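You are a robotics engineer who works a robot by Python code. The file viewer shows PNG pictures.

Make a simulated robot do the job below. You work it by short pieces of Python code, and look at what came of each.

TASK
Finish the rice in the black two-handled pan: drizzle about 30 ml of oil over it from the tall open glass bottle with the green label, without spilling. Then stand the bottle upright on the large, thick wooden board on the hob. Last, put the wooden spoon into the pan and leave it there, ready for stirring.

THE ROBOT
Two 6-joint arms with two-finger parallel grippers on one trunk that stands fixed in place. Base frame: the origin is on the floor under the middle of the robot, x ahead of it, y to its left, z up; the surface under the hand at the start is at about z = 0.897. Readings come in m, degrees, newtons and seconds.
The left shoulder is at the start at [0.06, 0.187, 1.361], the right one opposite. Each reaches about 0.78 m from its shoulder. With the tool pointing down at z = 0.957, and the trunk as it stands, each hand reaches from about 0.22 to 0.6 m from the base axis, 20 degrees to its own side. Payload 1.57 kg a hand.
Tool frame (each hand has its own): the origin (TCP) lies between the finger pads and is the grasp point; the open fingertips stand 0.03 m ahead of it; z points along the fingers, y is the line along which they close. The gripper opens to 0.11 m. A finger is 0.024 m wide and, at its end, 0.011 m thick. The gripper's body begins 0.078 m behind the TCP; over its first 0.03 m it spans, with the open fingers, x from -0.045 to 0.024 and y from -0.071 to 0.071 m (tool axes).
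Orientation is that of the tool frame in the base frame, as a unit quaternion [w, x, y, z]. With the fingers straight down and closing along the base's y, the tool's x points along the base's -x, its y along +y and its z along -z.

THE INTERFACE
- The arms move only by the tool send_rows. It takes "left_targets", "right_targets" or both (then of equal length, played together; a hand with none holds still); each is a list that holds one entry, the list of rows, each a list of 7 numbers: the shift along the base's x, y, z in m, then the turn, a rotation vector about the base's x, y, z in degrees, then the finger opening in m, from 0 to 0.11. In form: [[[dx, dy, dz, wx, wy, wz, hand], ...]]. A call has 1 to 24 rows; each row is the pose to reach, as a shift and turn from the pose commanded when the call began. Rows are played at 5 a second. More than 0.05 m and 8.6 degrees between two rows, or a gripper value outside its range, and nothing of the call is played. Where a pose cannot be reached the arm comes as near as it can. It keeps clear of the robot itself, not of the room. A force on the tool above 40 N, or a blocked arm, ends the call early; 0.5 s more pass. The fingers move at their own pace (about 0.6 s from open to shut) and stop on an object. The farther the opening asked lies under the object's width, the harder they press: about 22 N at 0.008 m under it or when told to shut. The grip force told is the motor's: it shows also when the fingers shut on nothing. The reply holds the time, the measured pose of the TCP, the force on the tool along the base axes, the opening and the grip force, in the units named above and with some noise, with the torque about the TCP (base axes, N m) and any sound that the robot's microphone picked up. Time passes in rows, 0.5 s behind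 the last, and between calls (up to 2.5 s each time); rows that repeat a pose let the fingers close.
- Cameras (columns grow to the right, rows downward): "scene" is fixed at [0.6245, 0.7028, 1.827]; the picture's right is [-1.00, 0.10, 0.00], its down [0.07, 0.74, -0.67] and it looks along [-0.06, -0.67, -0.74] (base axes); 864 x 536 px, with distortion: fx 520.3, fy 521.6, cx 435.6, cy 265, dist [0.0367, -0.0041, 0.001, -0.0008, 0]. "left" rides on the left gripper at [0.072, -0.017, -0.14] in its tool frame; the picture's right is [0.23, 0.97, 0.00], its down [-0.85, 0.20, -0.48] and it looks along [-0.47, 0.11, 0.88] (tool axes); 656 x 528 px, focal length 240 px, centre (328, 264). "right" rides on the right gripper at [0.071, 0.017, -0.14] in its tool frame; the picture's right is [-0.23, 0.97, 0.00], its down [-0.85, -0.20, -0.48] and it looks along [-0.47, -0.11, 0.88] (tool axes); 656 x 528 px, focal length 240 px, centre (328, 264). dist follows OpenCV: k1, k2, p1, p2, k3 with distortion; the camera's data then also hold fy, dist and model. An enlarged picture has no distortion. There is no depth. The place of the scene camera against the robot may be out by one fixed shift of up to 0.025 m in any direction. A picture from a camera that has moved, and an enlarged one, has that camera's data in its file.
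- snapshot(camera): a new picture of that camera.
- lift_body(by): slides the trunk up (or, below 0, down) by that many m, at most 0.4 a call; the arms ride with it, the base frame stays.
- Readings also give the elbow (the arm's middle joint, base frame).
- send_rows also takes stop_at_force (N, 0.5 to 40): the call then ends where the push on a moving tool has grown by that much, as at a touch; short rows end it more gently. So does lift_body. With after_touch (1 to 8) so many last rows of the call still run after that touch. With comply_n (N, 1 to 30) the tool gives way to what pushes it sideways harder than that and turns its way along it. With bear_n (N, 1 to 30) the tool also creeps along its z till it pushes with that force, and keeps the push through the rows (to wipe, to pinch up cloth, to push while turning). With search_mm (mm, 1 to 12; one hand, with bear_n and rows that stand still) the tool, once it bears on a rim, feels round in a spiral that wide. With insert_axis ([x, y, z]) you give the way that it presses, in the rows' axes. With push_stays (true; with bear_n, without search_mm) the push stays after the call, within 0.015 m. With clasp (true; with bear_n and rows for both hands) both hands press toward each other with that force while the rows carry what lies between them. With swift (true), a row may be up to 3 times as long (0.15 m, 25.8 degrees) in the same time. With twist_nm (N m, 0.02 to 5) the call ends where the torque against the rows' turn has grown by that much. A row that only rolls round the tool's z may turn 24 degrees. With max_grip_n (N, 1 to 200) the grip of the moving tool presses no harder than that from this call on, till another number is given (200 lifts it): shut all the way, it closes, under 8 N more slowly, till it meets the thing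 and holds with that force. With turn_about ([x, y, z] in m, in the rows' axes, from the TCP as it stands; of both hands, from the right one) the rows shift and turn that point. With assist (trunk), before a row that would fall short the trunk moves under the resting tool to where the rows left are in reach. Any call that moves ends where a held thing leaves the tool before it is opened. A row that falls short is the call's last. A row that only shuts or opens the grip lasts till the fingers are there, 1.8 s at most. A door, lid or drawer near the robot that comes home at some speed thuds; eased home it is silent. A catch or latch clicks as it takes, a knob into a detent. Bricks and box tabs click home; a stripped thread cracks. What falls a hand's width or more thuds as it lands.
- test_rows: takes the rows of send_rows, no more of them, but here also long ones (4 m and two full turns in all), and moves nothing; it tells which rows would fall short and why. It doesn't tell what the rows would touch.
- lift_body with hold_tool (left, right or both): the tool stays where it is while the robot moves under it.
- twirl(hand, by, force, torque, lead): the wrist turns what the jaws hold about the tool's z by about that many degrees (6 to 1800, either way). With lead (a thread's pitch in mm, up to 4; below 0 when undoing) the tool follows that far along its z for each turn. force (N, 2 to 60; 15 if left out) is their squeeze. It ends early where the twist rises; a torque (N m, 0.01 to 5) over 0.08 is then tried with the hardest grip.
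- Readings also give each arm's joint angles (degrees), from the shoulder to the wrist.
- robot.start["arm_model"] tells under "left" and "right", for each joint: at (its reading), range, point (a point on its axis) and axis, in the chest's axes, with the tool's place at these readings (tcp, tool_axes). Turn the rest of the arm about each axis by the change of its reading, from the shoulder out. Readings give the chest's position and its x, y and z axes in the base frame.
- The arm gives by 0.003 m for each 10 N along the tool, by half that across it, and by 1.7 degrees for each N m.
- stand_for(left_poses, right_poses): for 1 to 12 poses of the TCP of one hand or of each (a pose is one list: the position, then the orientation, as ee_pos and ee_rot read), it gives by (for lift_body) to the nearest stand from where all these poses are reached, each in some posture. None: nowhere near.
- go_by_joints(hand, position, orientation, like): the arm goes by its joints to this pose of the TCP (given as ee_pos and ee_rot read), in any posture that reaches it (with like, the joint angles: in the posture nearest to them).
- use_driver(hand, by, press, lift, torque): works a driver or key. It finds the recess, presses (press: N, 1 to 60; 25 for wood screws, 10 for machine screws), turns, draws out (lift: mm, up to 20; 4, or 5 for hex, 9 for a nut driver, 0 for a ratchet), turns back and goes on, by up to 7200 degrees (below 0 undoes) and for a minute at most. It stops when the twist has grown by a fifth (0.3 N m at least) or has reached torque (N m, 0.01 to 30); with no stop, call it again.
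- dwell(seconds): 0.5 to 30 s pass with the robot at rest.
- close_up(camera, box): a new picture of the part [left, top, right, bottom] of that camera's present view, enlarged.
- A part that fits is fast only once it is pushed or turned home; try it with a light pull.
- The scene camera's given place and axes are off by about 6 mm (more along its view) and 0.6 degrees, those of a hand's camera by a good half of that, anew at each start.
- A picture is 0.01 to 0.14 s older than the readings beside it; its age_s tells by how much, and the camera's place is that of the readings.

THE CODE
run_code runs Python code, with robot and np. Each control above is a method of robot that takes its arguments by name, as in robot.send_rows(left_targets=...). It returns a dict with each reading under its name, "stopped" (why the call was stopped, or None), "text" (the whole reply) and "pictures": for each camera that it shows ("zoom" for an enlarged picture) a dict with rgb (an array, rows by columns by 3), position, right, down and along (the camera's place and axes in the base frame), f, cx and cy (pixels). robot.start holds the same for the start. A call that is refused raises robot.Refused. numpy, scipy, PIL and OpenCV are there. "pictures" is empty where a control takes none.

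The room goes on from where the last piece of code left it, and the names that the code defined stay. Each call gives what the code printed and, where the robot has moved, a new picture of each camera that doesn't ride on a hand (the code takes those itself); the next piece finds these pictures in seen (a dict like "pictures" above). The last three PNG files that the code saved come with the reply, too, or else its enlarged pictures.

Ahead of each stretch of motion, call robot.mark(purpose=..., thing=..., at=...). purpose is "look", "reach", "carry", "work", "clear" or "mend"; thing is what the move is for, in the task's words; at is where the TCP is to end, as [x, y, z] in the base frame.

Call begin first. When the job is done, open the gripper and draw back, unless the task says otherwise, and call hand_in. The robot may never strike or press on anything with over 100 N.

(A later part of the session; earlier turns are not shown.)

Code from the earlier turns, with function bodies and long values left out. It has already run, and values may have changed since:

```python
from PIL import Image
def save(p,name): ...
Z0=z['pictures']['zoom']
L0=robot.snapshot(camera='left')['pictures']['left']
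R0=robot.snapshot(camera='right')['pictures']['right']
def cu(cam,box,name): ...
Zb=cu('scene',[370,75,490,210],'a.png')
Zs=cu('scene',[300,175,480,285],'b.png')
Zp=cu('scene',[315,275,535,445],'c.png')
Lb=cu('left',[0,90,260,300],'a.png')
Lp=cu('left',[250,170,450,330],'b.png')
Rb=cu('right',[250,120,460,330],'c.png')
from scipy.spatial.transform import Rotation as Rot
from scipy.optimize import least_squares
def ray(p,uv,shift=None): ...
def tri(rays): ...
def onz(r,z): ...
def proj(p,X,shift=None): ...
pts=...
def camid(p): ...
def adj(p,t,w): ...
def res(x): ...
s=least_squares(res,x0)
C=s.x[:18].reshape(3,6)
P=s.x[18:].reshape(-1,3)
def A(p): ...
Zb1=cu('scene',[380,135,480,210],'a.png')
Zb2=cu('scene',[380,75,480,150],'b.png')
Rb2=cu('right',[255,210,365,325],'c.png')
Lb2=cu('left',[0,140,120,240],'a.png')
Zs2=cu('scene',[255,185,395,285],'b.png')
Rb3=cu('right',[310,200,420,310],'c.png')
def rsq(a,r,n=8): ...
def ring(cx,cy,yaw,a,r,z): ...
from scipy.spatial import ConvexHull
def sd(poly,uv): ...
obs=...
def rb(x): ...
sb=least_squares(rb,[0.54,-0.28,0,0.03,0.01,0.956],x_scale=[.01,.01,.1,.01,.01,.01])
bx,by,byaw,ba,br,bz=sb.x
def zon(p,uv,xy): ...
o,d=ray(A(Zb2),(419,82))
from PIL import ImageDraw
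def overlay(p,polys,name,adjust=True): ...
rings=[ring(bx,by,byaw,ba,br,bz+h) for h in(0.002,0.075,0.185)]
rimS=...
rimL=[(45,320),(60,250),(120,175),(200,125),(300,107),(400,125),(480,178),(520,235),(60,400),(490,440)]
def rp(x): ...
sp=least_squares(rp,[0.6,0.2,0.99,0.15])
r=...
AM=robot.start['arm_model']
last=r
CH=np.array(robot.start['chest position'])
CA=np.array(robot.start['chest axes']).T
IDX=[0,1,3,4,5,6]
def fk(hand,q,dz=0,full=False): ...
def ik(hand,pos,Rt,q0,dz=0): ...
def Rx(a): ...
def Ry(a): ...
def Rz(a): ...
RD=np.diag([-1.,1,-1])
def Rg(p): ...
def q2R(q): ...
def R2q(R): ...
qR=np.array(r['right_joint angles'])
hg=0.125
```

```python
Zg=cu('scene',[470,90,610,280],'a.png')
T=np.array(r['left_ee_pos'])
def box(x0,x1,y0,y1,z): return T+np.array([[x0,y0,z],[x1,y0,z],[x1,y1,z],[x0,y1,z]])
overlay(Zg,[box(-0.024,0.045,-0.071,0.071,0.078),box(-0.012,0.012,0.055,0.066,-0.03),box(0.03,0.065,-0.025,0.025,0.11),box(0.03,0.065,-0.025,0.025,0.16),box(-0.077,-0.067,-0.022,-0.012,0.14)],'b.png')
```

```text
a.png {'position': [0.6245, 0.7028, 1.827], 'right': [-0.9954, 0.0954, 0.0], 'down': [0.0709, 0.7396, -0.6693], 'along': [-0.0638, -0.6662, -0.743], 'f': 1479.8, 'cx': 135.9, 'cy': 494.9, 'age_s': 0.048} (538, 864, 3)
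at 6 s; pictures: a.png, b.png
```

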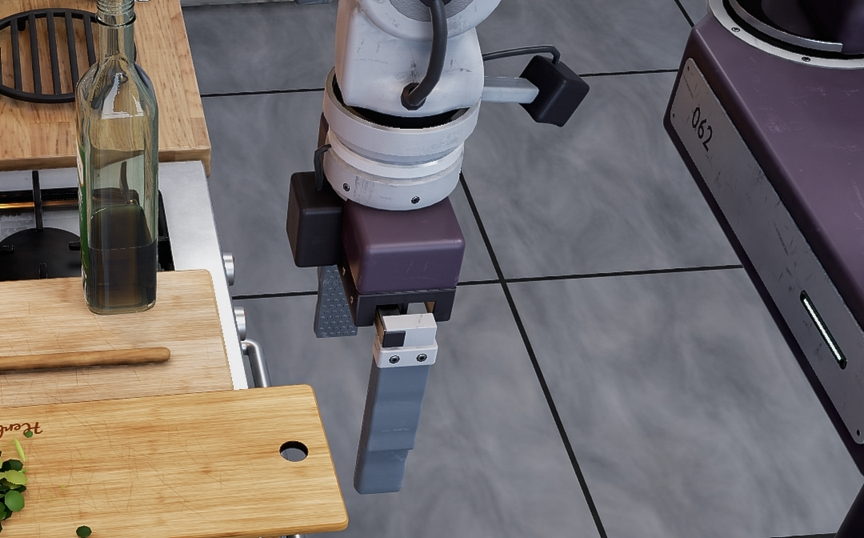

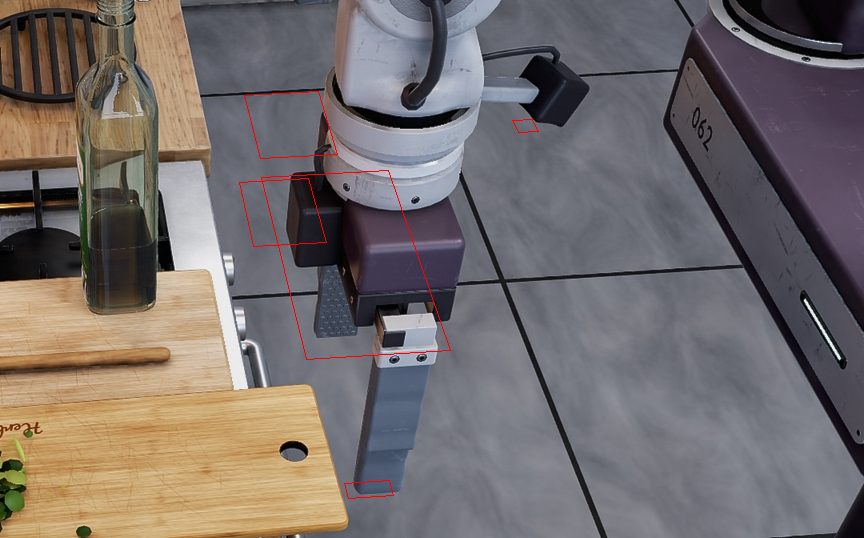

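```python
TL=np.array(r['left_ee_pos']);TR=np.array(r['right_ee_pos'])
known=[(Zg,(380,492),TL+[0,0.066,-0.03]),(Zg,(336,336),TL+[0,-0.055,-0.03]),(Zb,(706,65),TR+[0,0.066,-0.03])]
for p,uv,X in known: print(proj(A(p),X),uv)
def res2(x):
    o=list(res(x)); C_=x[:18].reshape(3,6)
    for p,uv,X in known:
        c=C_[camid(p)]; o+=list((proj(adj(p,c[:3],c[3:]),X)[0]-uv)/(p['f']/1000*2))
    return np.array(o)
s2=least_squares(res2,s.x); C_old=C.copy(); C2=s2.x[:18].reshape(3,6);P2=s2.x[18:].reshape(-1,3)
np.set_printoptions(precision=4)
print(s2.cost,C2[:,:3],np.degrees(C2[:,3:])); print(P2-P)
C=C2
sb=least_squares(rb,sb.x,x_scale=[.01,.01,.1,.01,.01,.01]); print(sb.x)
sp=least_squares(rp,sp.x);print(sp.x)
np.set_printoptions(precision=3)
for p,dz,hg in [(40,0,0.135),(36,0,0.145),(33,-0.1,0.135),(30,-0.15,0.13)]:
    R=Rg(p); G=np.array([bx,by,bz+hg])
    print('pitch',p,'dz',dz)
    q,e=ik('right',G-R[:,2]*0.085,R,qR,dz);print('  pre',np.round(q),round(e,1))
    q,e=ik('right',G,R,q,dz);print('  grasp',np.round(q),round(e,1))
    for yaw,psi in ((20,30),(20,45),(35,45),(35,30)):
        qq=q.copy()
        for tilt,M in [(45,[0.57,0.0,1.21]),(90,[0.6,0.18,1.06])]:
            B=Rz(yaw*tilt/90)@Rx(-tilt)@Rz(psi*tilt/90); T=np.array(M)-B[:,2]*(0.29-hg)
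            qq,e=ik('right',T,B@R,qq,dz)
            print('  ',yaw,psi,tilt,T,np.round(qq),round(e,1),(B@R)[:,2])
```

```text
[[371.02  497.274]] (380, 492)
[[329.731 342.556]] (336, 336)
[[696.565  75.849]] (706, 65)
7.889312497087288 [[ 0.0034  0.0081 -0.0182]
 [ 0.0003  0.0009  0.0014]
 [ 0.002  -0.0009 -0.0025]] [[ 0.4047  0.1974  0.0665]
 [-0.042  -0.0307 -0.0728]
 [-0.1073 -0.1195 -0.0599]]
[[ 0.0022  0.0002 -0.0038]
 [ 0.0027 -0.0006 -0.0043]
 [ 0.0024 -0.0016 -0.0049]
 [ 0.002  -0.0003 -0.0041]
 [ 0.0021  0.0006 -0.0034]
 [ 0.0024  0.0014 -0.002 ]
 [ 0.0024  0.0015 -0.0019]
 [ 0.0022  0.0016 -0.0013]
 [ 0.0025  0.0012 -0.0025]
 [ 0.0024  0.0015 -0.0015]]
[ 0.5455 -0.2859  0.0136  0.0316  0.0178  0.9524]
[0.6168 0.2025 0.989  0.1487]
pitch 40 dz 0
  pre [ 23.  42.   0. 138. -23. -49.   0.] 0.0
  grasp [ 18.  56.   0. 119. -20. -45.   2.] 0.0
   20 30 45 [ 0.589 -0.108  1.1  ] [-20.  59.   0. 106.  41. -41. -70.] 0.0 [ 0.783 -0.181 -0.595]
   20 30 90 [0.653 0.034 1.06 ] [ -39.  101.    0.   26.   94.  -55. -171.] 1.5 [ 0.843 -0.377 -0.383]
   20 45 45 [ 0.589 -0.108  1.1  ] [-17.  57.   0. 106.  37. -33. -75.] 0.0 [ 0.74  -0.121 -0.662]
   20 45 90 [0.653 0.034 1.06 ] [ -37.   88.    0.   46.   94.  -48. -172.] 24.1 [ 0.729 -0.419 -0.542]
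   35 45 45 [ 0.603 -0.105  1.1  ] [-14.  57.   0. 104.  23. -31. -70.] 0.0 [ 0.749 -0.023 -0.662]
   35 45 90 [0.689 0.053 1.06 ] [ -33.   89.    0.   45.   80.  -36. -172.] 22.0 [ 0.812 -0.216 -0.542]
   35 30 45 [ 0.603 -0.105  1.1  ] [-16.  59.   0. 105.  28. -39. -67.] 0.0 [ 0.8   -0.077 -0.595]
   35 30 90 [0.689 0.053 1.06 ] [ -34.   98.    0.   33.   77.  -40. -164.] 0.0 [ 0.912 -0.146 -0.383]
pitch 36 dz 0
  pre [ 24.  42.   0. 140. -24. -55.  -1.] 2.9
  grasp [ 19.  56.   0. 121. -20. -51.   1.] 0.0
   20 30 45 [ 0.588 -0.101  1.107] [-20.  59.   0. 109.  34. -45. -64.] 0.0 [ 0.816 -0.128 -0.564]
   20 30 90 [0.65  0.044 1.06 ] [ -39.   95.    0.   38.   88.  -52. -162.] 0.0 [ 0.859 -0.313 -0.405]
   20 45 45 [ 0.588 -0.101  1.107] [-17.  56.   0. 109.  28. -36. -67.] 0.0 [ 0.77  -0.064 -0.635]
   20 45 90 [0.65  0.044 1.06 ] [ -37.   87.    0.   48.   95.  -45. -172.] 19.5 [ 0.739 -0.357 -0.572]
   35 45 45 [ 0.601 -0.098  1.107] [-13.  56.   0. 107.  14. -34. -63.] 0.0 [ 0.772  0.037 -0.635]
   35 45 90 [0.683 0.061 1.06 ] [ -33.   87.    0.   48.   80.  -33. -172.] 17.6 [ 0.806 -0.153 -0.572]
   35 30 45 [ 0.601 -0.098  1.107] [-15.  59.   0. 108.  21. -43. -61.] 0.0 [ 0.826 -0.02  -0.564]
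   35 30 90 [0.683 0.061 1.06 ] [ -34.   92.    0.   44.   68.  -38. -153.] 0.0 [ 0.911 -0.08  -0.405]
pitch 33 dz -0.1
  pre [ 25.  24.   0. 145. -30. -47.   7.] 0.0
  grasp [ 19.  39.   0. 128. -23. -45.   6.] 0.0
   20 30 45 [ 0.589 -0.108  1.1  ] [-17.  42.   0. 116.  33. -38. -68.] 0.0 [ 0.838 -0.087 -0.539]
   20 30 90 [0.653 0.034 1.06 ] [ -37.   71.    0.   66.   82.  -48. -155.] 0.0 [ 0.869 -0.263 -0.419]
   20 45 45 [ 0.589 -0.108  1.1  ] [-14.  40.   0. 115.  27. -28. -70.] 0.0 [ 0.791 -0.021 -0.612]
   20 45 90 [0.653 0.034 1.06 ] [ -35.   68.    0.   67.   93.  -42. -172.] 19.5 [ 0.744 -0.309 -0.593]
   35 45 45 [ 0.603 -0.105  1.1  ] [-10.  41.   0. 112.   8. -25. -60.] 0.0 [ 0.787  0.082 -0.612]
   35 45 90 [0.689 0.053 1.06 ] [ -31.   69.    0.   65.   78.  -29. -172.] 19.3 [ 0.798 -0.106 -0.593]
   35 30 45 [ 0.603 -0.105  1.1  ] [-13.  43.   0. 114.  17. -35. -62.] 0.0 [ 0.842  0.023 -0.539]
   35 30 90 [0.689 0.053 1.06 ] [ -31.   71.    0.   66.   61.  -34. -149.] 0.0 [ 0.907 -0.03  -0.419]
pitch 30 dz -0.15
  pre [ 26.  16.   0. 146. -34. -44.  12.] 0.0
  grasp [ 20.  32.   0. 130. -25. -43.   9.] 0.0
   20 30 45 [ 0.59  -0.111  1.097] [-15.  34.   0. 119.  29. -34. -68.] 0.0 [ 0.858 -0.047 -0.512]
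   20 30 90 [0.655 0.03  1.06 ] [ -35.   61.    0.   74.   80.  -44. -156.] 0.0 [ 0.876 -0.213 -0.433]
   20 45 45 [ 0.59  -0.111  1.097] [-12.  32.   0. 116.  22. -23. -68.] 0.0 [ 0.809  0.022 -0.588]
   20 45 90 [0.655 0.03  1.06 ] [ -34.   58.    0.   74.   91.  -39. -172.] 23.2 [ 0.746 -0.26  -0.612]
   35 45 45 [ 0.604 -0.108  1.097] [ -8.  34.   0. 113.  -3. -21. -52.] 0.0 [ 0.799  0.127 -0.588]
   35 45 90 [0.692 0.049 1.06 ] [-30.  64.   0.  56. -65.  29. -32.] 0.0 [ 0.788 -0.058 -0.612]
   35 30 45 [ 0.604 -0.108  1.097] [-11.  35.   0. 116.  11. -31. -59.] 0.0 [ 0.856  0.066 -0.512]
   35 30 90 [0.692 0.049 1.06 ] [ -29.   62.    0.   72.   60.  -29. -150.] 0.0 [ 0.901  0.021 -0.433]
at 6 s; pictures: none, as the robot has not moved
```

```python
bx,by,byaw,ba,br,bz=sb.x
PIT=38;hg=0.135;HB=0.2905
RG=Rz(0.8)@Rg(PIT); G=np.array([bx-0.001,by,bz+hg])
PRE=G+np.array([-0.085,0,0.06]); RPRE=Rz(0.8)@Rg(41)
qpre,e=ik('right',PRE,RPRE,[23,42,0,138,-23,-49,0]);print(qpre,e)
qg,e=ik('right',G,RG,qpre);print(qg,e)
def fingers(p,R,op=0.11):
    return np.array([p+R@[x,s_*(op/2+y),z] for x in(-.012,.012) for s_ in(-1,1) for y in(0,.012) for z in(0.03,0,-0.04)])
for t in np.linspace(0,1,11):
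    p,R=fk('right',qR+(qpre-qR)*t); F=fingers(p,R)
    d=np.max(np.abs(F[:,:2]-[bx,by]),1).min()-ba
    print(round(t,1),p,R[:,2],round(d,3))
for yaw,psi in ((30,20),(35,20),(35,25),(40,15),(40,20),(45,10)):
  for M in ([0.60,0.18,1.06],[0.585,0.165,1.05]):
    qq=np.array([-34,92,0,44,68,-38,-153.])
    for tilt in (85,95):
        B=Rz(yaw)@Rx(-tilt)@Rz(psi); T=np.array(M)-B[:,2]*(HB-hg)
        qq,e=ik('right',T,B@Rg(PIT),qq); print(yaw,psi,tilt,T,np.round(qq),round(e,1))
```

```text
[ 25.167  40.092   0.    140.923 -25.596 -49.914  -0.574] 1.275245496203471e-13
[ 19.123  57.832   0.    118.309 -21.057 -48.385   1.766] 4.357577969637185e-13
0.0 [ 0.427 -0.213  1.335] [-0. -0. -1.] 0.075
0.1 [ 0.448 -0.239  1.3  ] [ 0.081 -0.048 -0.996] 0.053
0.2 [ 0.463 -0.262  1.268] [ 0.16  -0.09  -0.983] 0.036
0.3 [ 0.475 -0.282  1.239] [ 0.238 -0.123 -0.963] 0.023
0.4 [ 0.482 -0.298  1.213] [ 0.316 -0.142 -0.938] 0.009
0.5 [ 0.485 -0.309  1.19 ] [ 0.393 -0.147 -0.908] 0.004
0.6 [ 0.485 -0.314  1.171] [ 0.47  -0.136 -0.872] 0.003
0.7 [ 0.482 -0.313  1.157] [ 0.545 -0.111 -0.831] 0.005
0.8 [ 0.477 -0.307  1.148] [ 0.618 -0.075 -0.782] 0.009
0.9 [ 0.469 -0.298  1.145] [ 0.688 -0.033 -0.725] 0.016
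1.0 [ 0.46  -0.286  1.147] [ 0.755  0.011 -0.656] 0.023
30 20 85 [0.677 0.046 1.046] [ -34.   98.    0.   39.   66.  -45. -139.] 0.0
30 20 95 [0.677 0.046 1.074] [ -36.   98.    0.   39.   64.  -52. -145.] 0.0
30 20 85 [0.662 0.031 1.036] [ -34.   95.    0.   50.   58.  -49. -129.] 0.0
30 20 95 [0.662 0.031 1.064] [ -35.   95.    0.   50.   59.  -55. -137.] 2.1
35 20 85 [0.689 0.053 1.046] [ -33.   99.    0.   38.   59.  -41. -136.] 0.0
35 20 95 [0.689 0.053 1.074] [ -34.   98.    0.   39.   57.  -48. -142.] 0.0
35 20 85 [0.674 0.038 1.036] [ -32.   95.    0.   50.   51.  -45. -126.] 0.0
35 20 95 [0.674 0.038 1.064] [ -33.   95.    0.   50.   51.  -53. -133.] 0.0
35 25 85 [0.689 0.053 1.046] [ -32.   96.    0.   39.   65.  -38. -145.] 0.0
35 25 95 [0.689 0.053 1.074] [ -34.   96.    0.   40.   62.  -45. -150.] 0.0
35 25 85 [0.674 0.038 1.036] [ -32.   93.    0.   51.   55.  -41. -134.] 0.0
35 25 95 [0.674 0.038 1.064] [ -34.   93.    0.   51.   56.  -49. -140.] 0.0
40 15 85 [0.7   0.061 1.046] [ -31.  103.    0.   33.   47.  -39. -128.] 0.0
40 15 95 [0.7   0.061 1.074] [ -32.  102.    0.   35.   45.  -47. -133.] 0.0
40 15 85 [0.685 0.046 1.036] [ -30.   99.    0.   46.   40.  -45. -118.] 0.0
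40 15 95 [0.685 0.046 1.064] [ -31.   98.    0.   47.   40.  -53. -125.] 0.0
40 20 85 [0.7   0.061 1.046] [ -31.  100.    0.   36.   52.  -36. -134.] 0.0
40 20 95 [0.7   0.061 1.074] [ -32.   99.    0.   38.   49.  -44. -139.] 0.0
40 20 85 [0.685 0.046 1.036] [ -30.   96.    0.   48.   43.  -41. -124.] 0.0
40 20 95 [0.685 0.046 1.064] [ -31.   95.    0.   50.   43.  -49. -130.] 0.0
45 10 85 [0.71  0.07  1.046] [ -29.  113.    0.   14.   42.  -32. -125.] 1.2
45 10 95 [0.71  0.07  1.074] [ -30.  115.    0.    9.   41.  -37. -133.] 0.0
45 10 85 [0.695 0.055 1.036] [ -28.  104.    0.   37.   30.  -44. -111.] 0.0
45 10 95 [0.695 0.055 1.064] [ -29.  103.    0.   39.   29.  -51. -117.] 0.0
at 6 s; pictures: none, as the robot has not moved
```

```python
def ease(t): return t*t*(3-2*t)
CMD={'right':[np.array(r['right_ee_pos']),RD.copy()],'left':[np.array(r['left_ee_pos']),RD.copy()]}
def mkrows(hand,poses,op):
    p0,R0=CMD[hand]; ops=np.broadcast_to(op,len(poses))
    return [[*(p-p0).tolist(),*np.degrees(Rot.from_matrix(R@R0.T).as_rotvec()).tolist(),float(o)] for (p,R),o in zip(poses,ops)]
def steps(hand,poses):
    L=[CMD[hand]]+list(poses)
    return max(np.linalg.norm(b[0]-a[0]) for a,b in zip(L,L[1:])),max(np.degrees(Rot.from_matrix(b[1]@a[1].T).magnitude()) for a,b in zip(L,L[1:]))
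def show(r,h='right'):
    print('t',r['clock'],'stopped',r['stopped'],'pos',r[h+'_ee_pos'],'F',r[h+'_contact_force'],'T',r[h+'_torque'],'op',r[h+'_opening'],'grip',r[h+'_gripper_force'],'q',r[h+'_joint angles'],'chest z',r['chest position'][2])
    print('   err pos',np.array(r[h+'_ee_pos'])-CMD[h][0],'rot',np.degrees(Rot.from_matrix(q2R(r[h+'_ee_rot'])@CMD[h][1].T).as_rotvec()), r.get(h+'_mean force'))
def go(right=None,op=0.11,left=None,lop=0.11,**kw):
    global last
    a={}
    if right is not None:a['right_targets']=[mkrows('right',right,op)]
    if left is not None:a['left_targets']=[mkrows('left',left,lop)]
    last=robot.send_rows(**a,**kw)
    for h,ps in(('right',right),('left',left)):
        if ps is None: continue
        if last['stopped']: CMD[h]=[np.array(last[h+'_ee_pos']),q2R(last[h+'_ee_rot'])]
        else: CMD[h]=[ps[-1][0].copy(),ps[-1][1].copy()]
        show(last,h)
    if last['stopped']: print(last['text'])
    return last
N=15; path=[]; q=qR.copy(); p0=CMD['right'][0]; off=fk('right',qR)[0]-p0
for k in range(1,N+1):
    t=ease(k/N); pt=p0+(PRE-p0)*t+np.array([0.006,-0.012,0])*np.sin(np.pi*t)
    ql=qR+(qpre-qR)*t; ssum=ql[1]+ql[3]+ql[5]
    def mk(x): 
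        return np.array([x[0],x[1],0,x[2],ql[4],ssum-x[1]-x[2],ql[6]])
    sol=least_squares(lambda x:(fk('right',mk(x))[0]-pt)*1000,q[[0,1,3]]); q=mk(sol.x)
    p,R=fk('right',q); path.append((pt,R)); F=fingers(pt,R)
    print(k,pt,np.round(q),R[:,2],round(np.max(np.abs(F[:,:2]-[bx,by]),1).min()-ba,3))
print(steps('right',path))
print(robot.test_rows(right_targets=[mkrows('right',path+[(G,RG)],0.11)])['text'])
```

```text
1 [ 0.429 -0.216  1.331] [ 4. 18.  0. 91. -0. 70. -4.] [ 0.01  -0.006 -1.   ] 0.073
2 [ 0.431 -0.22   1.324] [ 4. 17.  0. 94. -1. 67. -4.] [ 0.04  -0.023 -0.999] 0.07
3 [ 0.434 -0.226  1.314] [ 4. 16.  0. 98. -3. 61. -4.] [ 0.086 -0.047 -0.995] 0.065
4 [ 0.437 -0.234  1.3  ] [  5.  15.   0. 103.  -4.  53.  -3.] [ 0.145 -0.075 -0.987] 0.06
5 [ 0.441 -0.242  1.285] [  5.  14.   0. 109.  -7.  44.  -3.] [ 0.214 -0.101 -0.972] 0.053
6 [ 0.445 -0.251  1.268] [  6.  14.   0. 115.  -9.  34.  -3.] [ 0.289 -0.119 -0.95 ] 0.046
7 [ 0.448 -0.259  1.249] [  8.  14.   0. 122. -12.  22.  -3.] [ 0.366 -0.126 -0.922] 0.04
8 [ 0.451 -0.266  1.231] [ 10.  16.   0. 127. -14.  10.  -2.] [ 0.442 -0.121 -0.889] 0.034
9 [ 0.454 -0.272  1.213] [ 13.  19.   0. 132. -17.  -2.  -2.] [ 0.514 -0.103 -0.852] 0.03
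10 [ 0.456 -0.276  1.196] [ 15.  22.   0. 136. -19. -14.  -1.] [ 0.579 -0.077 -0.812] 0.027
11 [ 0.457 -0.28   1.18 ] [ 18.  27.   0. 138. -21. -26.  -1.] [ 0.636 -0.049 -0.77 ] 0.026
12 [ 0.458 -0.282  1.167] [ 21.  32.   0. 140. -23. -35.  -1.] [ 0.685 -0.023 -0.728] 0.024
13 [ 0.459 -0.284  1.156] [ 23.  36.   0. 141. -24. -43.  -1.] [ 0.722 -0.004 -0.692] 0.024
14 [ 0.459 -0.285  1.15 ] [ 25.  39.   0. 141. -25. -48.  -1.] [ 0.746  0.007 -0.666] 0.023
15 [ 0.46  -0.286  1.147] [ 25.  40.   0. 141. -26. -50.  -1.] [ 0.755  0.011 -0.656] 0.023
(np.float64(0.020224604873014373), np.float64(4.849778938777651))
every row is in reach
at 6 s; pictures: scene
```

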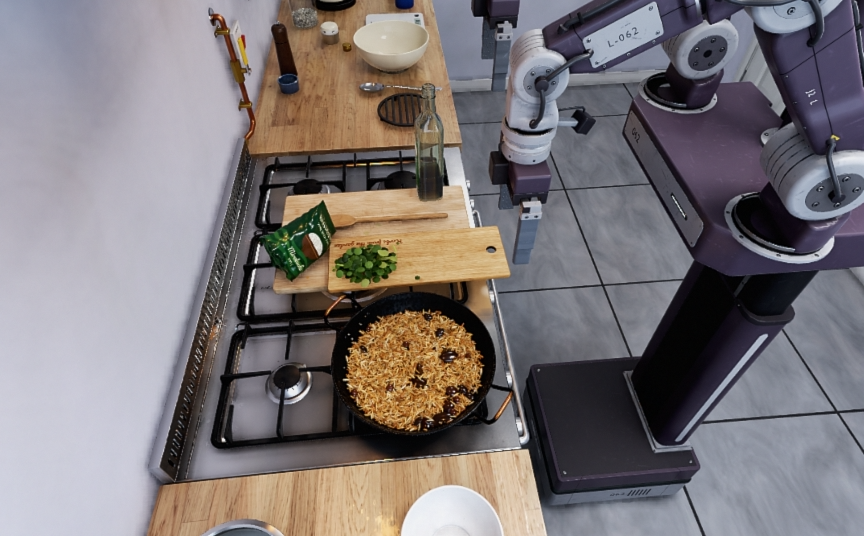

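```python
robot.mark(purpose='reach',thing='tall open glass bottle with the green label',at=G.tolist())
go(right=path)
R1=robot.snapshot(camera='right')['pictures']['right']; 
rings=[ring(bx,by,byaw,ba,br,bz+h) for h in(0.002,0.075,0.185)]
overlay(R1,rings,'a.png',adjust=False)
R1z=cu('right',[230,150,400,320],'b.png'); overlay(R1z,rings,'c.png',adjust=False)
```

```text
t 10.0 stopped None pos [0.4572, -0.2842, 1.1487] F [-0.2, -0.3, 1.0] T [0.02, 0.01, 0.01] op 0.1099 grip 0.0 q [24.8, 39.3, 0.0, 141.8, -25.1, -49.9, -0.4] chest z 1.3614
   err pos [-0.002  0.002  0.001] rot [ 0.225  0.227 -0.193] None
b.png {'position': [0.3054, -0.2702, 1.1865], 'right': [0.1395, 0.9747, 0.1746], 'down': [0.2056, -0.201, 0.9578], 'along': [0.9687, -0.0977, -0.2284], 'f': 745.7, 'cx': 368.4, 'cy': 354.1, 'age_s': 0.037} (528, 656, 3)
at 10 s; pictures: scene, a.png, b.png, c.png
```

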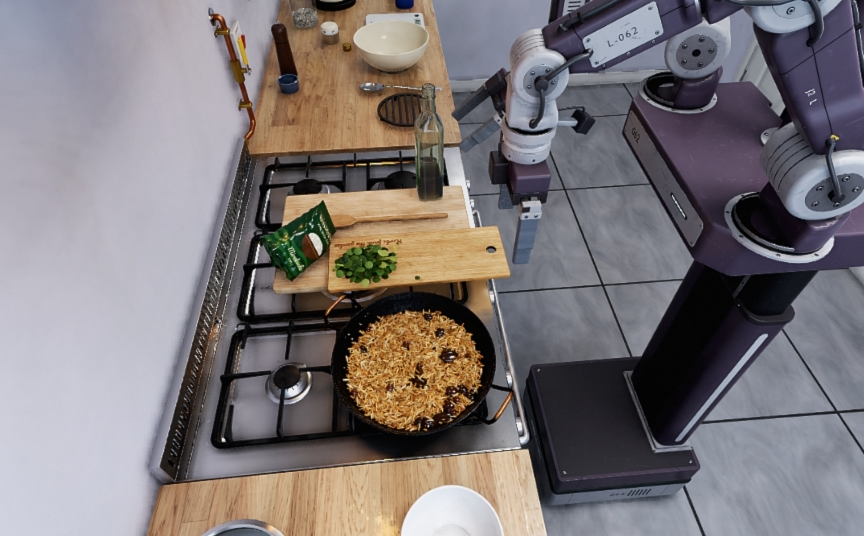

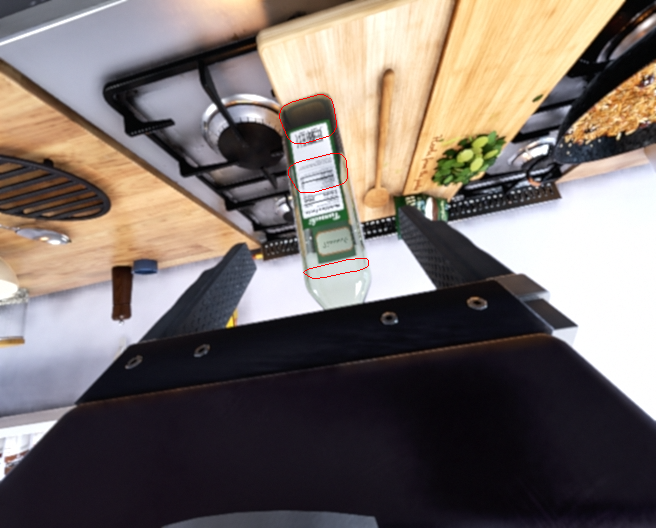

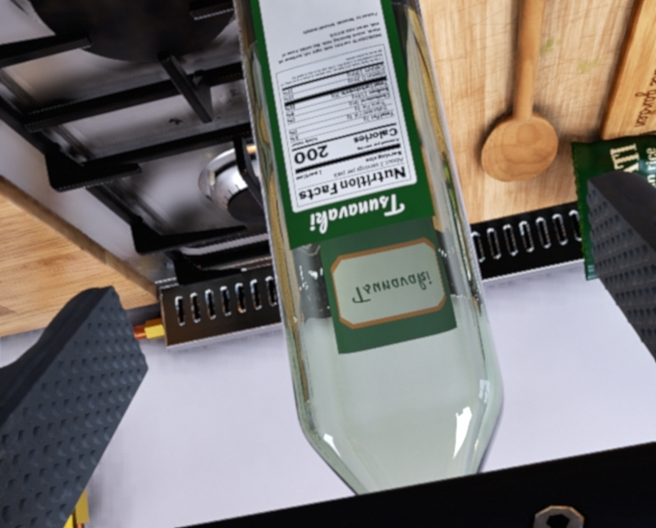

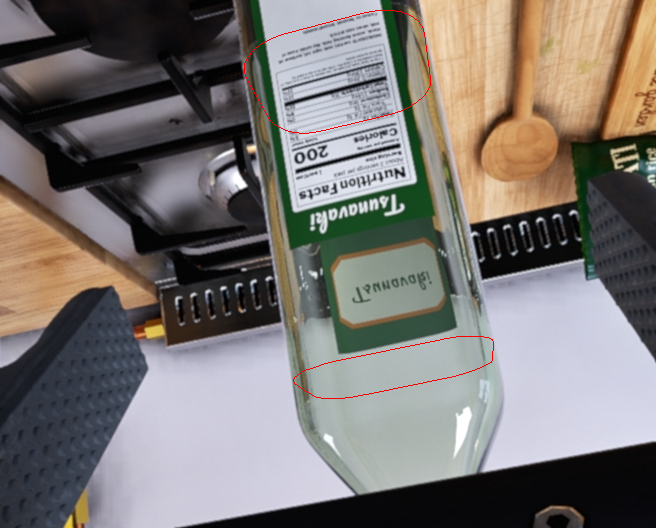

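```python
R1s=cu('right',[350,160,460,250],'a.png')
R1b=cu('right',[250,50,410,190],'b.png')
R1p=cu('right',[520,20,656,180],'c.png')
```

```text
a.png {'position': [0.3054, -0.2702, 1.1865], 'right': [0.1395, 0.9747, 0.1746], 'down': [0.2056, -0.201, 0.9578], 'along': [0.9687, -0.0977, -0.2284], 'f': 1408.6, 'cx': -123.7, 'cy': 610.1, 'age_s': 0.037} (528, 656, 3)
b.png {'position': [0.3054, -0.2702, 1.1865], 'right': [0.1395, 0.9747, 0.1746], 'down': [0.2056, -0.201, 0.9578], 'along': [0.9687, -0.0977, -0.2284], 'f': 905.5, 'cx': 320.5, 'cy': 807.1, 'age_s': 0.037} (528, 656, 3)
c.png {'position': [0.3054, -0.2702, 1.1865], 'right': [0.1395, 0.9747, 0.1746], 'down': [0.2056, -0.201, 0.9578], 'along': [0.9687, -0.0977, -0.2284], 'f': 792.3, 'cx': -426.4, 'cy': 805.2, 'age_s': 0.037} (528, 656, 3)
at 10 s; pictures: a.png, b.png, c.png
```

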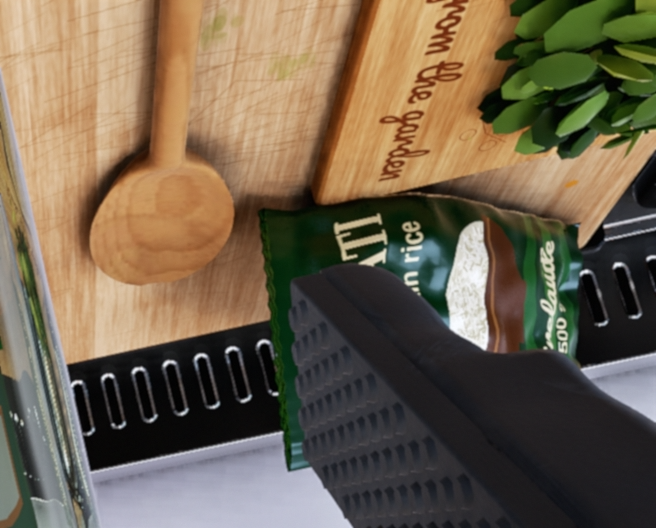

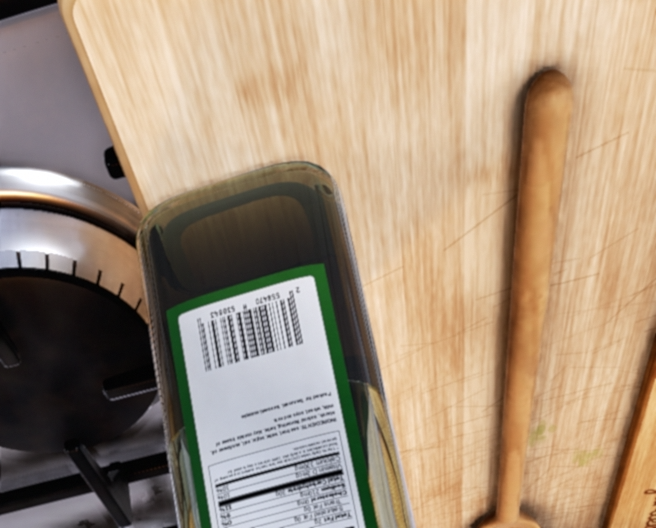

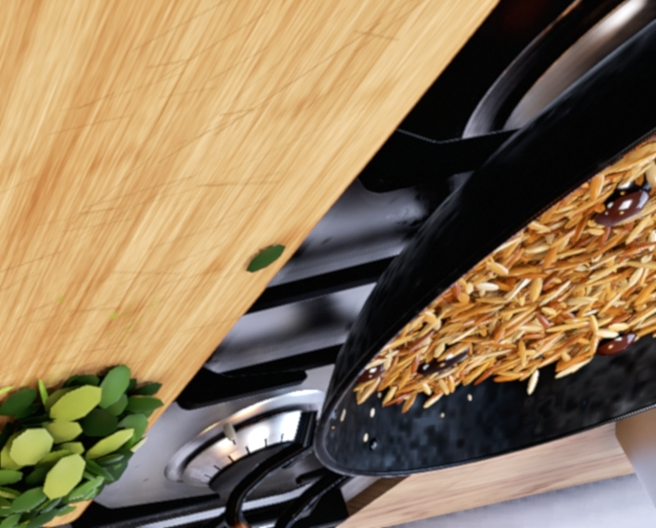

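```python
np.set_printoptions(precision=4)
for p in (L0,Lb,Lp,Lb2): p['cam']=1
for p in (R0,Rb,Rb2,Rb3,R1,R1z,R1s,R1b,R1p): p['cam']=2
def camid(p): return p.get('cam',0)
def cu(cam,box,name):
    z=robot.close_up(camera=cam,box=[float(b) for b in box])['pictures']['zoom']; 
    if name: save(z,name)
    z['cam']={'scene':0,'left':1,'right':2}[cam]; return z
def snap(cam,name=None):
    z=robot.snapshot(camera=cam)['pictures'][cam]; z['cam']={'scene':0,'left':1,'right':2}[cam]
    if name: save(z,name)
    return z
def adj(p,t,w):
    M=np.array([p['right'],p['down'],p['along']]).T
    M2=M@Rot.from_rotvec(w).as_matrix(); q=dict(p); q['position']=np.array(p['position'])+M@t
    q['right'],q['down'],q['along']=M2.T
    return q
pts['spoon_end']+= [(R1b,(549,70)),(Rb3,(233,53))]
pts['neck']=[(Zs,(268,223)),(Rb3,(311,446)),(R1s,(167,160))]
pts['leaf']=[(Zs,(562,497)),(R1p,(266,258))]
pts['leaf2']=[(Zs,(468,333)),(Rb3,(457,259))]
pts['thin3']=[(Zs2,(448,537)),(R1p,(62,524))]; del pts['thin3']
pts['date']+=[(R1p,(622,207))]
pts['date3']+=[(R1p,(616,344))]
pts['spot']=[(Zs2,(337,497)),(R1s,(571,184))]
pts['bag1']=[(Zs2,(420,79)),(R1s,(288,470))]
pts['bag2']=[(Zs2,(490,250)),(R1s,(260,211))]
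names=list(pts)
x0=np.concatenate([np.zeros(18)]+[tri([ray(*a) for a in pts[k]])[0] for k in names])
s3=least_squares(res2,x0,loss='soft_l1'); C=s3.x[:18].reshape(3,6);P=s3.x[18:].reshape(-1,3)
print(s3.cost,np.abs(s3.fun).max()); print(C[:,:3],np.degrees(C[:,3:]))
for k,X in zip(names,P): print(k,X)
obs.append((R1b,[(140,260),(170,500),(345,215),(408,500),(200,186),(270,165)]))
obs.append((R1z,[(262,190),(296,400),(462,195),(500,380)]))
def rb(x):
    cx,cy,yaw,a,r_,z0=x
    Pp=np.vstack([ring(cx,cy,yaw,a,r_,z0+0.004),ring(cx,cy,yaw,a-0.003,r_-0.002,z0),ring(cx,cy,yaw,a,r_,z0+0.2)])
    o=[]
    for p,l in obs:
        poly=proj(A(p),Pp); dist=np.linalg.norm(A(p)['position']-np.array([cx,cy,1.0]))
        o+=[sd(poly,uv)/p['f']*dist*1000 for uv in l]
    return o
sb=least_squares(rb,sb.x,x_scale=[.01,.01,.1,.01,.01,.01]); print(sb.x,np.round(sb.fun,1))
sp=least_squares(rp,sp.x);print(sp.x)
xy=sb.x[:2]
print('mouth',zon(Zb2,(419,82),xy))
for nm,uv in [('shoulderL',(302,430)),('shoulderR',(504,400)),('s2L',(325,462)),('s2R',(495,440)),('s3L',(355,492)),('s3R',(480,472))]:
    X=zon(R1z,uv,xy); print(nm,X[2]-sb.x[5],np.linalg.norm(X[:2]-xy))
for nm,uv in [('neckL',(377,200)),('neckR',(467,200)),('neckL',(378,262)),('neckR',(468,262))]:
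    X=zon(Zb2,uv,xy); print(nm,X[2]-sb.x[5],np.linalg.norm(X[:2]-xy))
for nm,uv,z in [('tip',(145,284),0.966),('l',(91,235),0.965),('r',(234,210),0.965)]: print(nm,onz(ray(A(R1s),uv),z))
for uv in [(525,110),(571,110),(510,320),(542,320),(498,500),(522,500)]: print(onz(ray(A(R1b),uv),0.961))
print('oil',zon(Zb1,(430,309),(xy[0],xy[1]+sb.x[3]-0.002)),zon(Lb2,(315,280),(xy[0]+0.005,xy[1]+sb.x[3]-0.002)))
```

```text
256.50886867478874 52.26628446439077
[[-0.0081 -0.0249 -0.0273]
 [ 0.009   0.0019 -0.0037]
 [-0.0058  0.0122 -0.0052]] [[-3.1909 -0.1316  1.2012]
 [-2.3716  0.3948  1.7326]
 [ 0.2842  2.0769  0.0335]]
hole [ 0.434  -0.0543  0.9558]
spoon_end [ 0.5199 -0.1855  0.9462]
thick_corner [ 0.4699 -0.2995  0.9348]
thin1 [ 0.4065 -0.1296  0.9472]
thin2 [0.4059 0.0262 0.96  ]
date [0.6276 0.1967 0.9559]
date2 [0.6481 0.1702 0.9604]
date3 [0.6897 0.2594 0.9637]
date4 [0.5976 0.1098 0.9583]
date5 [0.5702 0.2784 0.9609]
neck [ 0.7425 -0.1799  0.9633]
leaf [0.5929 0.0174 0.9682]
leaf2 [ 0.6458 -0.0908  0.9664]
spot [ 0.8468 -0.0055  0.9587]
bag1 [ 0.7999 -0.1539  1.0624]
bag2 [ 0.7864 -0.1431  0.9681]
[ 0.5522 -0.2796  0.2062  0.0337  0.0237  0.9471] [-4.2 -2.7 -1.  -1.7 -2.6 -0.3  6.7  8.  -4.5 -3.3 -1.7 -1.8 -1.7 -7.3  5.7  0.6 -7.1 -4.4  7.7 -0.4 -7.4  4.4 10.9  7.9  2.2  6.  -3.4 -5.9 -4.1 -6.8  5.   8.9 -6.2
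  8.2]
[0.6345 0.2195 0.9956 0.1515]
mouth [ 0.5494 -0.2793  1.2408]
shoulderL 0.21522965568582575 0.04060265716357638
shoulderR 0.21811348866639646 0.027489382745194708
s2L 0.22689897594533126 0.03489669344272556
s2R 0.23032149179059314 0.021728643349345017
s3L 0.2382326990535415 0.026901378456251516
s3R 0.23950614716208207 0.014702552719690483
neckL 0.25441378126245406 0.010882341524029723
neckR 0.2535789135721729 0.016229682795315815
neckL 0.23259616481857437 0.01134140642940018
neckR 0.23172482373331404 0.01617726401001443
tip [ 0.8325 -0.1812  0.966 ]
l [ 0.7816 -0.205   0.965 ]
r [ 0.7869 -0.1517  0.965 ]
[ 0.5168 -0.1967  0.961 ]
[ 0.5203 -0.183   0.961 ]
[ 0.5995 -0.1928  0.961 ]
[ 0.6035 -0.1802  0.961 ]
[ 0.7265 -0.1863  0.961 ]
[ 0.7318 -0.1733  0.961 ]
oil [ 0.555  -0.2481  1.0142] [ 0.5537 -0.2495  1.0135]
at 10 s; pictures: none, as the robot has not moved
```

```python
pts['date']=pts['date'][:2];pts['date3']=pts['date3'][:2]
x0=np.concatenate([np.zeros(18)]+[tri([ray(*a) for a in pts[k]])[0] for k in names])
s3=least_squares(res2,x0); C=s3.x[:18].reshape(3,6);P=s3.x[18:].reshape(-1,3)
print(s3.cost,np.abs(s3.fun).max()); print(C[:,:3],np.degrees(C[:,3:]))
for k,X in zip(names,P): print(k,X,tri([ray(A(p),uv) for p,uv in pts[k]])[1])
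sb=least_squares(rb,[0.545,-0.286,0,0.0316,0.017,0.953],x_scale=[.01,.01,.1,.01,.01,.01]); print(sb.x,np.round(sb.fun,1))
sp=least_squares(rp,sp.x);print(sp.x)
xy=sb.x[:2]
print('mouth',zon(Zb2,(419,82),xy))
for nm,uv in [('shoulderL',(302,430)),('shoulderR',(504,400)),('s2L',(325,462)),('s2R',(495,440)),('s3L',(355,492)),('s3R',(480,472))]:
    X=zon(R1z,uv,xy); print(nm,X[2]-sb.x[5],np.linalg.norm(X[:2]-xy))
for nm,uv in [('neckL',(377,200)),('neckR',(467,200)),('neckL',(378,262)),('neckR',(468,262))]:
    X=zon(Zb2,uv,xy); print(nm,X[2]-sb.x[5],np.linalg.norm(X[:2]-xy))
for nm,uv,z in [('tip',(145,284),0.966),('l',(91,235),0.965),('r',(234,210),0.965)]: print(nm,onz(ray(A(R1s),uv),z))
for uv in [(525,110),(571,110),(510,320),(542,320),(498,500),(522,500)]: print(onz(ray(A(R1b),uv),0.961))
print('oil',zon(Zb1,(430,309),(xy[0],xy[1]+sb.x[3]-0.002)),zon(Lb2,(315,280),(xy[0]+0.005,xy[1]+sb.x[3]-0.002)))
```

```text
13.010304688585565 2.1919576252167015
[[-0.0024  0.0174  0.0016]
 [ 0.      0.001  -0.0005]
 [-0.0002  0.0008  0.0055]] [[-0.438   0.0479  0.1379]
 [-0.0702 -0.1221  0.2136]
 [-0.0264 -0.2823 -0.0262]]
hole [ 0.4251 -0.0739  0.9585] [0.0009, 0.0007, 0.0005]
spoon_end [ 0.5102 -0.1981  0.9566] [0.0005, 0.0005, 0.0011, 0.0009, 0.0003]
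thick_corner [ 0.4629 -0.3107  0.9505] [0.0007, 0.0002, 0.0006]
thin1 [ 0.3987 -0.1464  0.9578] [0.0001, 0.0008, 0.0009]
thin2 [0.3965 0.0043 0.9574] [0.0012, 0.001, 0.0006]
date [0.5515 0.1837 0.9469] [0.0001, 0.0001]
date2 [0.6323 0.153  0.9524] [0.0001, 0.0001]
date3 [0.6672 0.2418 0.9508] [0.0001, 0.0001]
date4 [0.5834 0.0924 0.9534] [0.0006, 0.0006]
date5 [0.5542 0.2589 0.9509] [0.0002, 0.0002]
neck [ 0.7287 -0.1983  0.9617] [0.0008, 0.0007, 0.0008]
leaf [ 0.5973 -0.0042  0.9637] [0.0003, 0.0003]
leaf2 [ 0.6341 -0.1112  0.9622] [0.0001, 0.0001]
spot [ 0.8331 -0.0366  0.9542] [0.0002, 0.0002]
bag1 [ 0.7903 -0.173   1.0532] [0.0005, 0.0005]
bag2 [ 0.7748 -0.1634  0.964 ] [0.0009, 0.0009]
[ 0.5453 -0.2872  0.034   0.0312  0.0157  0.9517] [ 0.5  0.5  0.3 -0.3  0.2 -0.3 -0.5 -0.1  0.4  0.7 -0.5  0.  -0.  -0.5  0.8  0.2 -0.5 -1.6  2.5  1.  -1.  -1.7  3.2  1.  -0.9  1.4 -0.3 -0.4 -1.8 -2.2 -0.1 -0.7 -0.1
 -1.3]
[0.6193 0.2019 0.9865 0.1499]
mouth [ 0.5457 -0.2872  1.2435]
shoulderL 0.20011741393279392 0.033520459131759106
shoulderR 0.20233616989601466 0.030533832714490623
s2L 0.2110696084480559 0.02802496177041522
s2R 0.21383279176075898 0.02524568254632068
s3L 0.22167609581245018 0.02038013803614993
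s3R 0.22250808495914298 0.018740947709593454
neckL 0.2537646968615943 0.013358130929914922
neckR 0.25348802241365465 0.013489924825894617
neckL 0.23282421601885184 0.013472425404121906
neckR 0.2325374289904678 0.013750528279646627
tip [ 0.8103 -0.2028  0.966 ]
l [ 0.7626 -0.2232  0.965 ]
r [ 0.7685 -0.1736  0.965 ]
[ 0.5153 -0.2052  0.961 ]
[ 0.519  -0.1924  0.961 ]
[ 0.593  -0.2046  0.961 ]
[ 0.5971 -0.193   0.961 ]
[ 0.7119 -0.2034  0.961 ]
[ 0.7172 -0.1915  0.961 ]
oil [ 0.5473 -0.2582  1.0244] [ 0.5475 -0.2593  1.022 ]
at 10 s; pictures: none, as the robot has not moved
```

```python
bx,by,byaw,ba,br,bz=sb.x; HB=0.2918
RG=Rz(1.2)@Rg(PIT); G=np.array([bx-0.001,by,bz+hg])
def interp(a,b,n,f=ease):
    w=Rot.from_matrix(b[1]@a[1].T).as_rotvec()
    return [(a[0]+(b[0]-a[0])*f(k/n),Rot.from_rotvec(w*f(k/n)).as_matrix()@a[1]) for k in range(1,n+1)]
path=interp(CMD['right'],(G,RG),8)+[(G,RG)]*4
ops=[0.11]*5+[0.104,0.096,0.086,0.074,0.064,0.055,0.047]
robot.mark(purpose='reach',thing='tall open glass bottle with the green label',at=G.tolist())
go(right=path,op=ops)
R2=snap('right','a.png'); Z2=cu('scene',[370,75,490,210],'b.png'); R2z=cu('right',[230,70,400,230],'c.png')
```

```text
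t 13.6 stopped None pos [0.5427, -0.2858, 1.0875] F [0.5, 1.7, 0.0] T [-0.01, -0.04, 0.02] op 0.0624 grip 22.4 q [19.4, 57.5, 0.0, 119.4, -21.3, -49.3, 1.2] chest z 1.3614
   err pos [-0.0016  0.0014  0.0008] rot [-0.1912 -0.2097 -0.0194] [0.06, 0.9, 0.18]
at 14 s; pictures: scene, a.png, b.png, c.png
```

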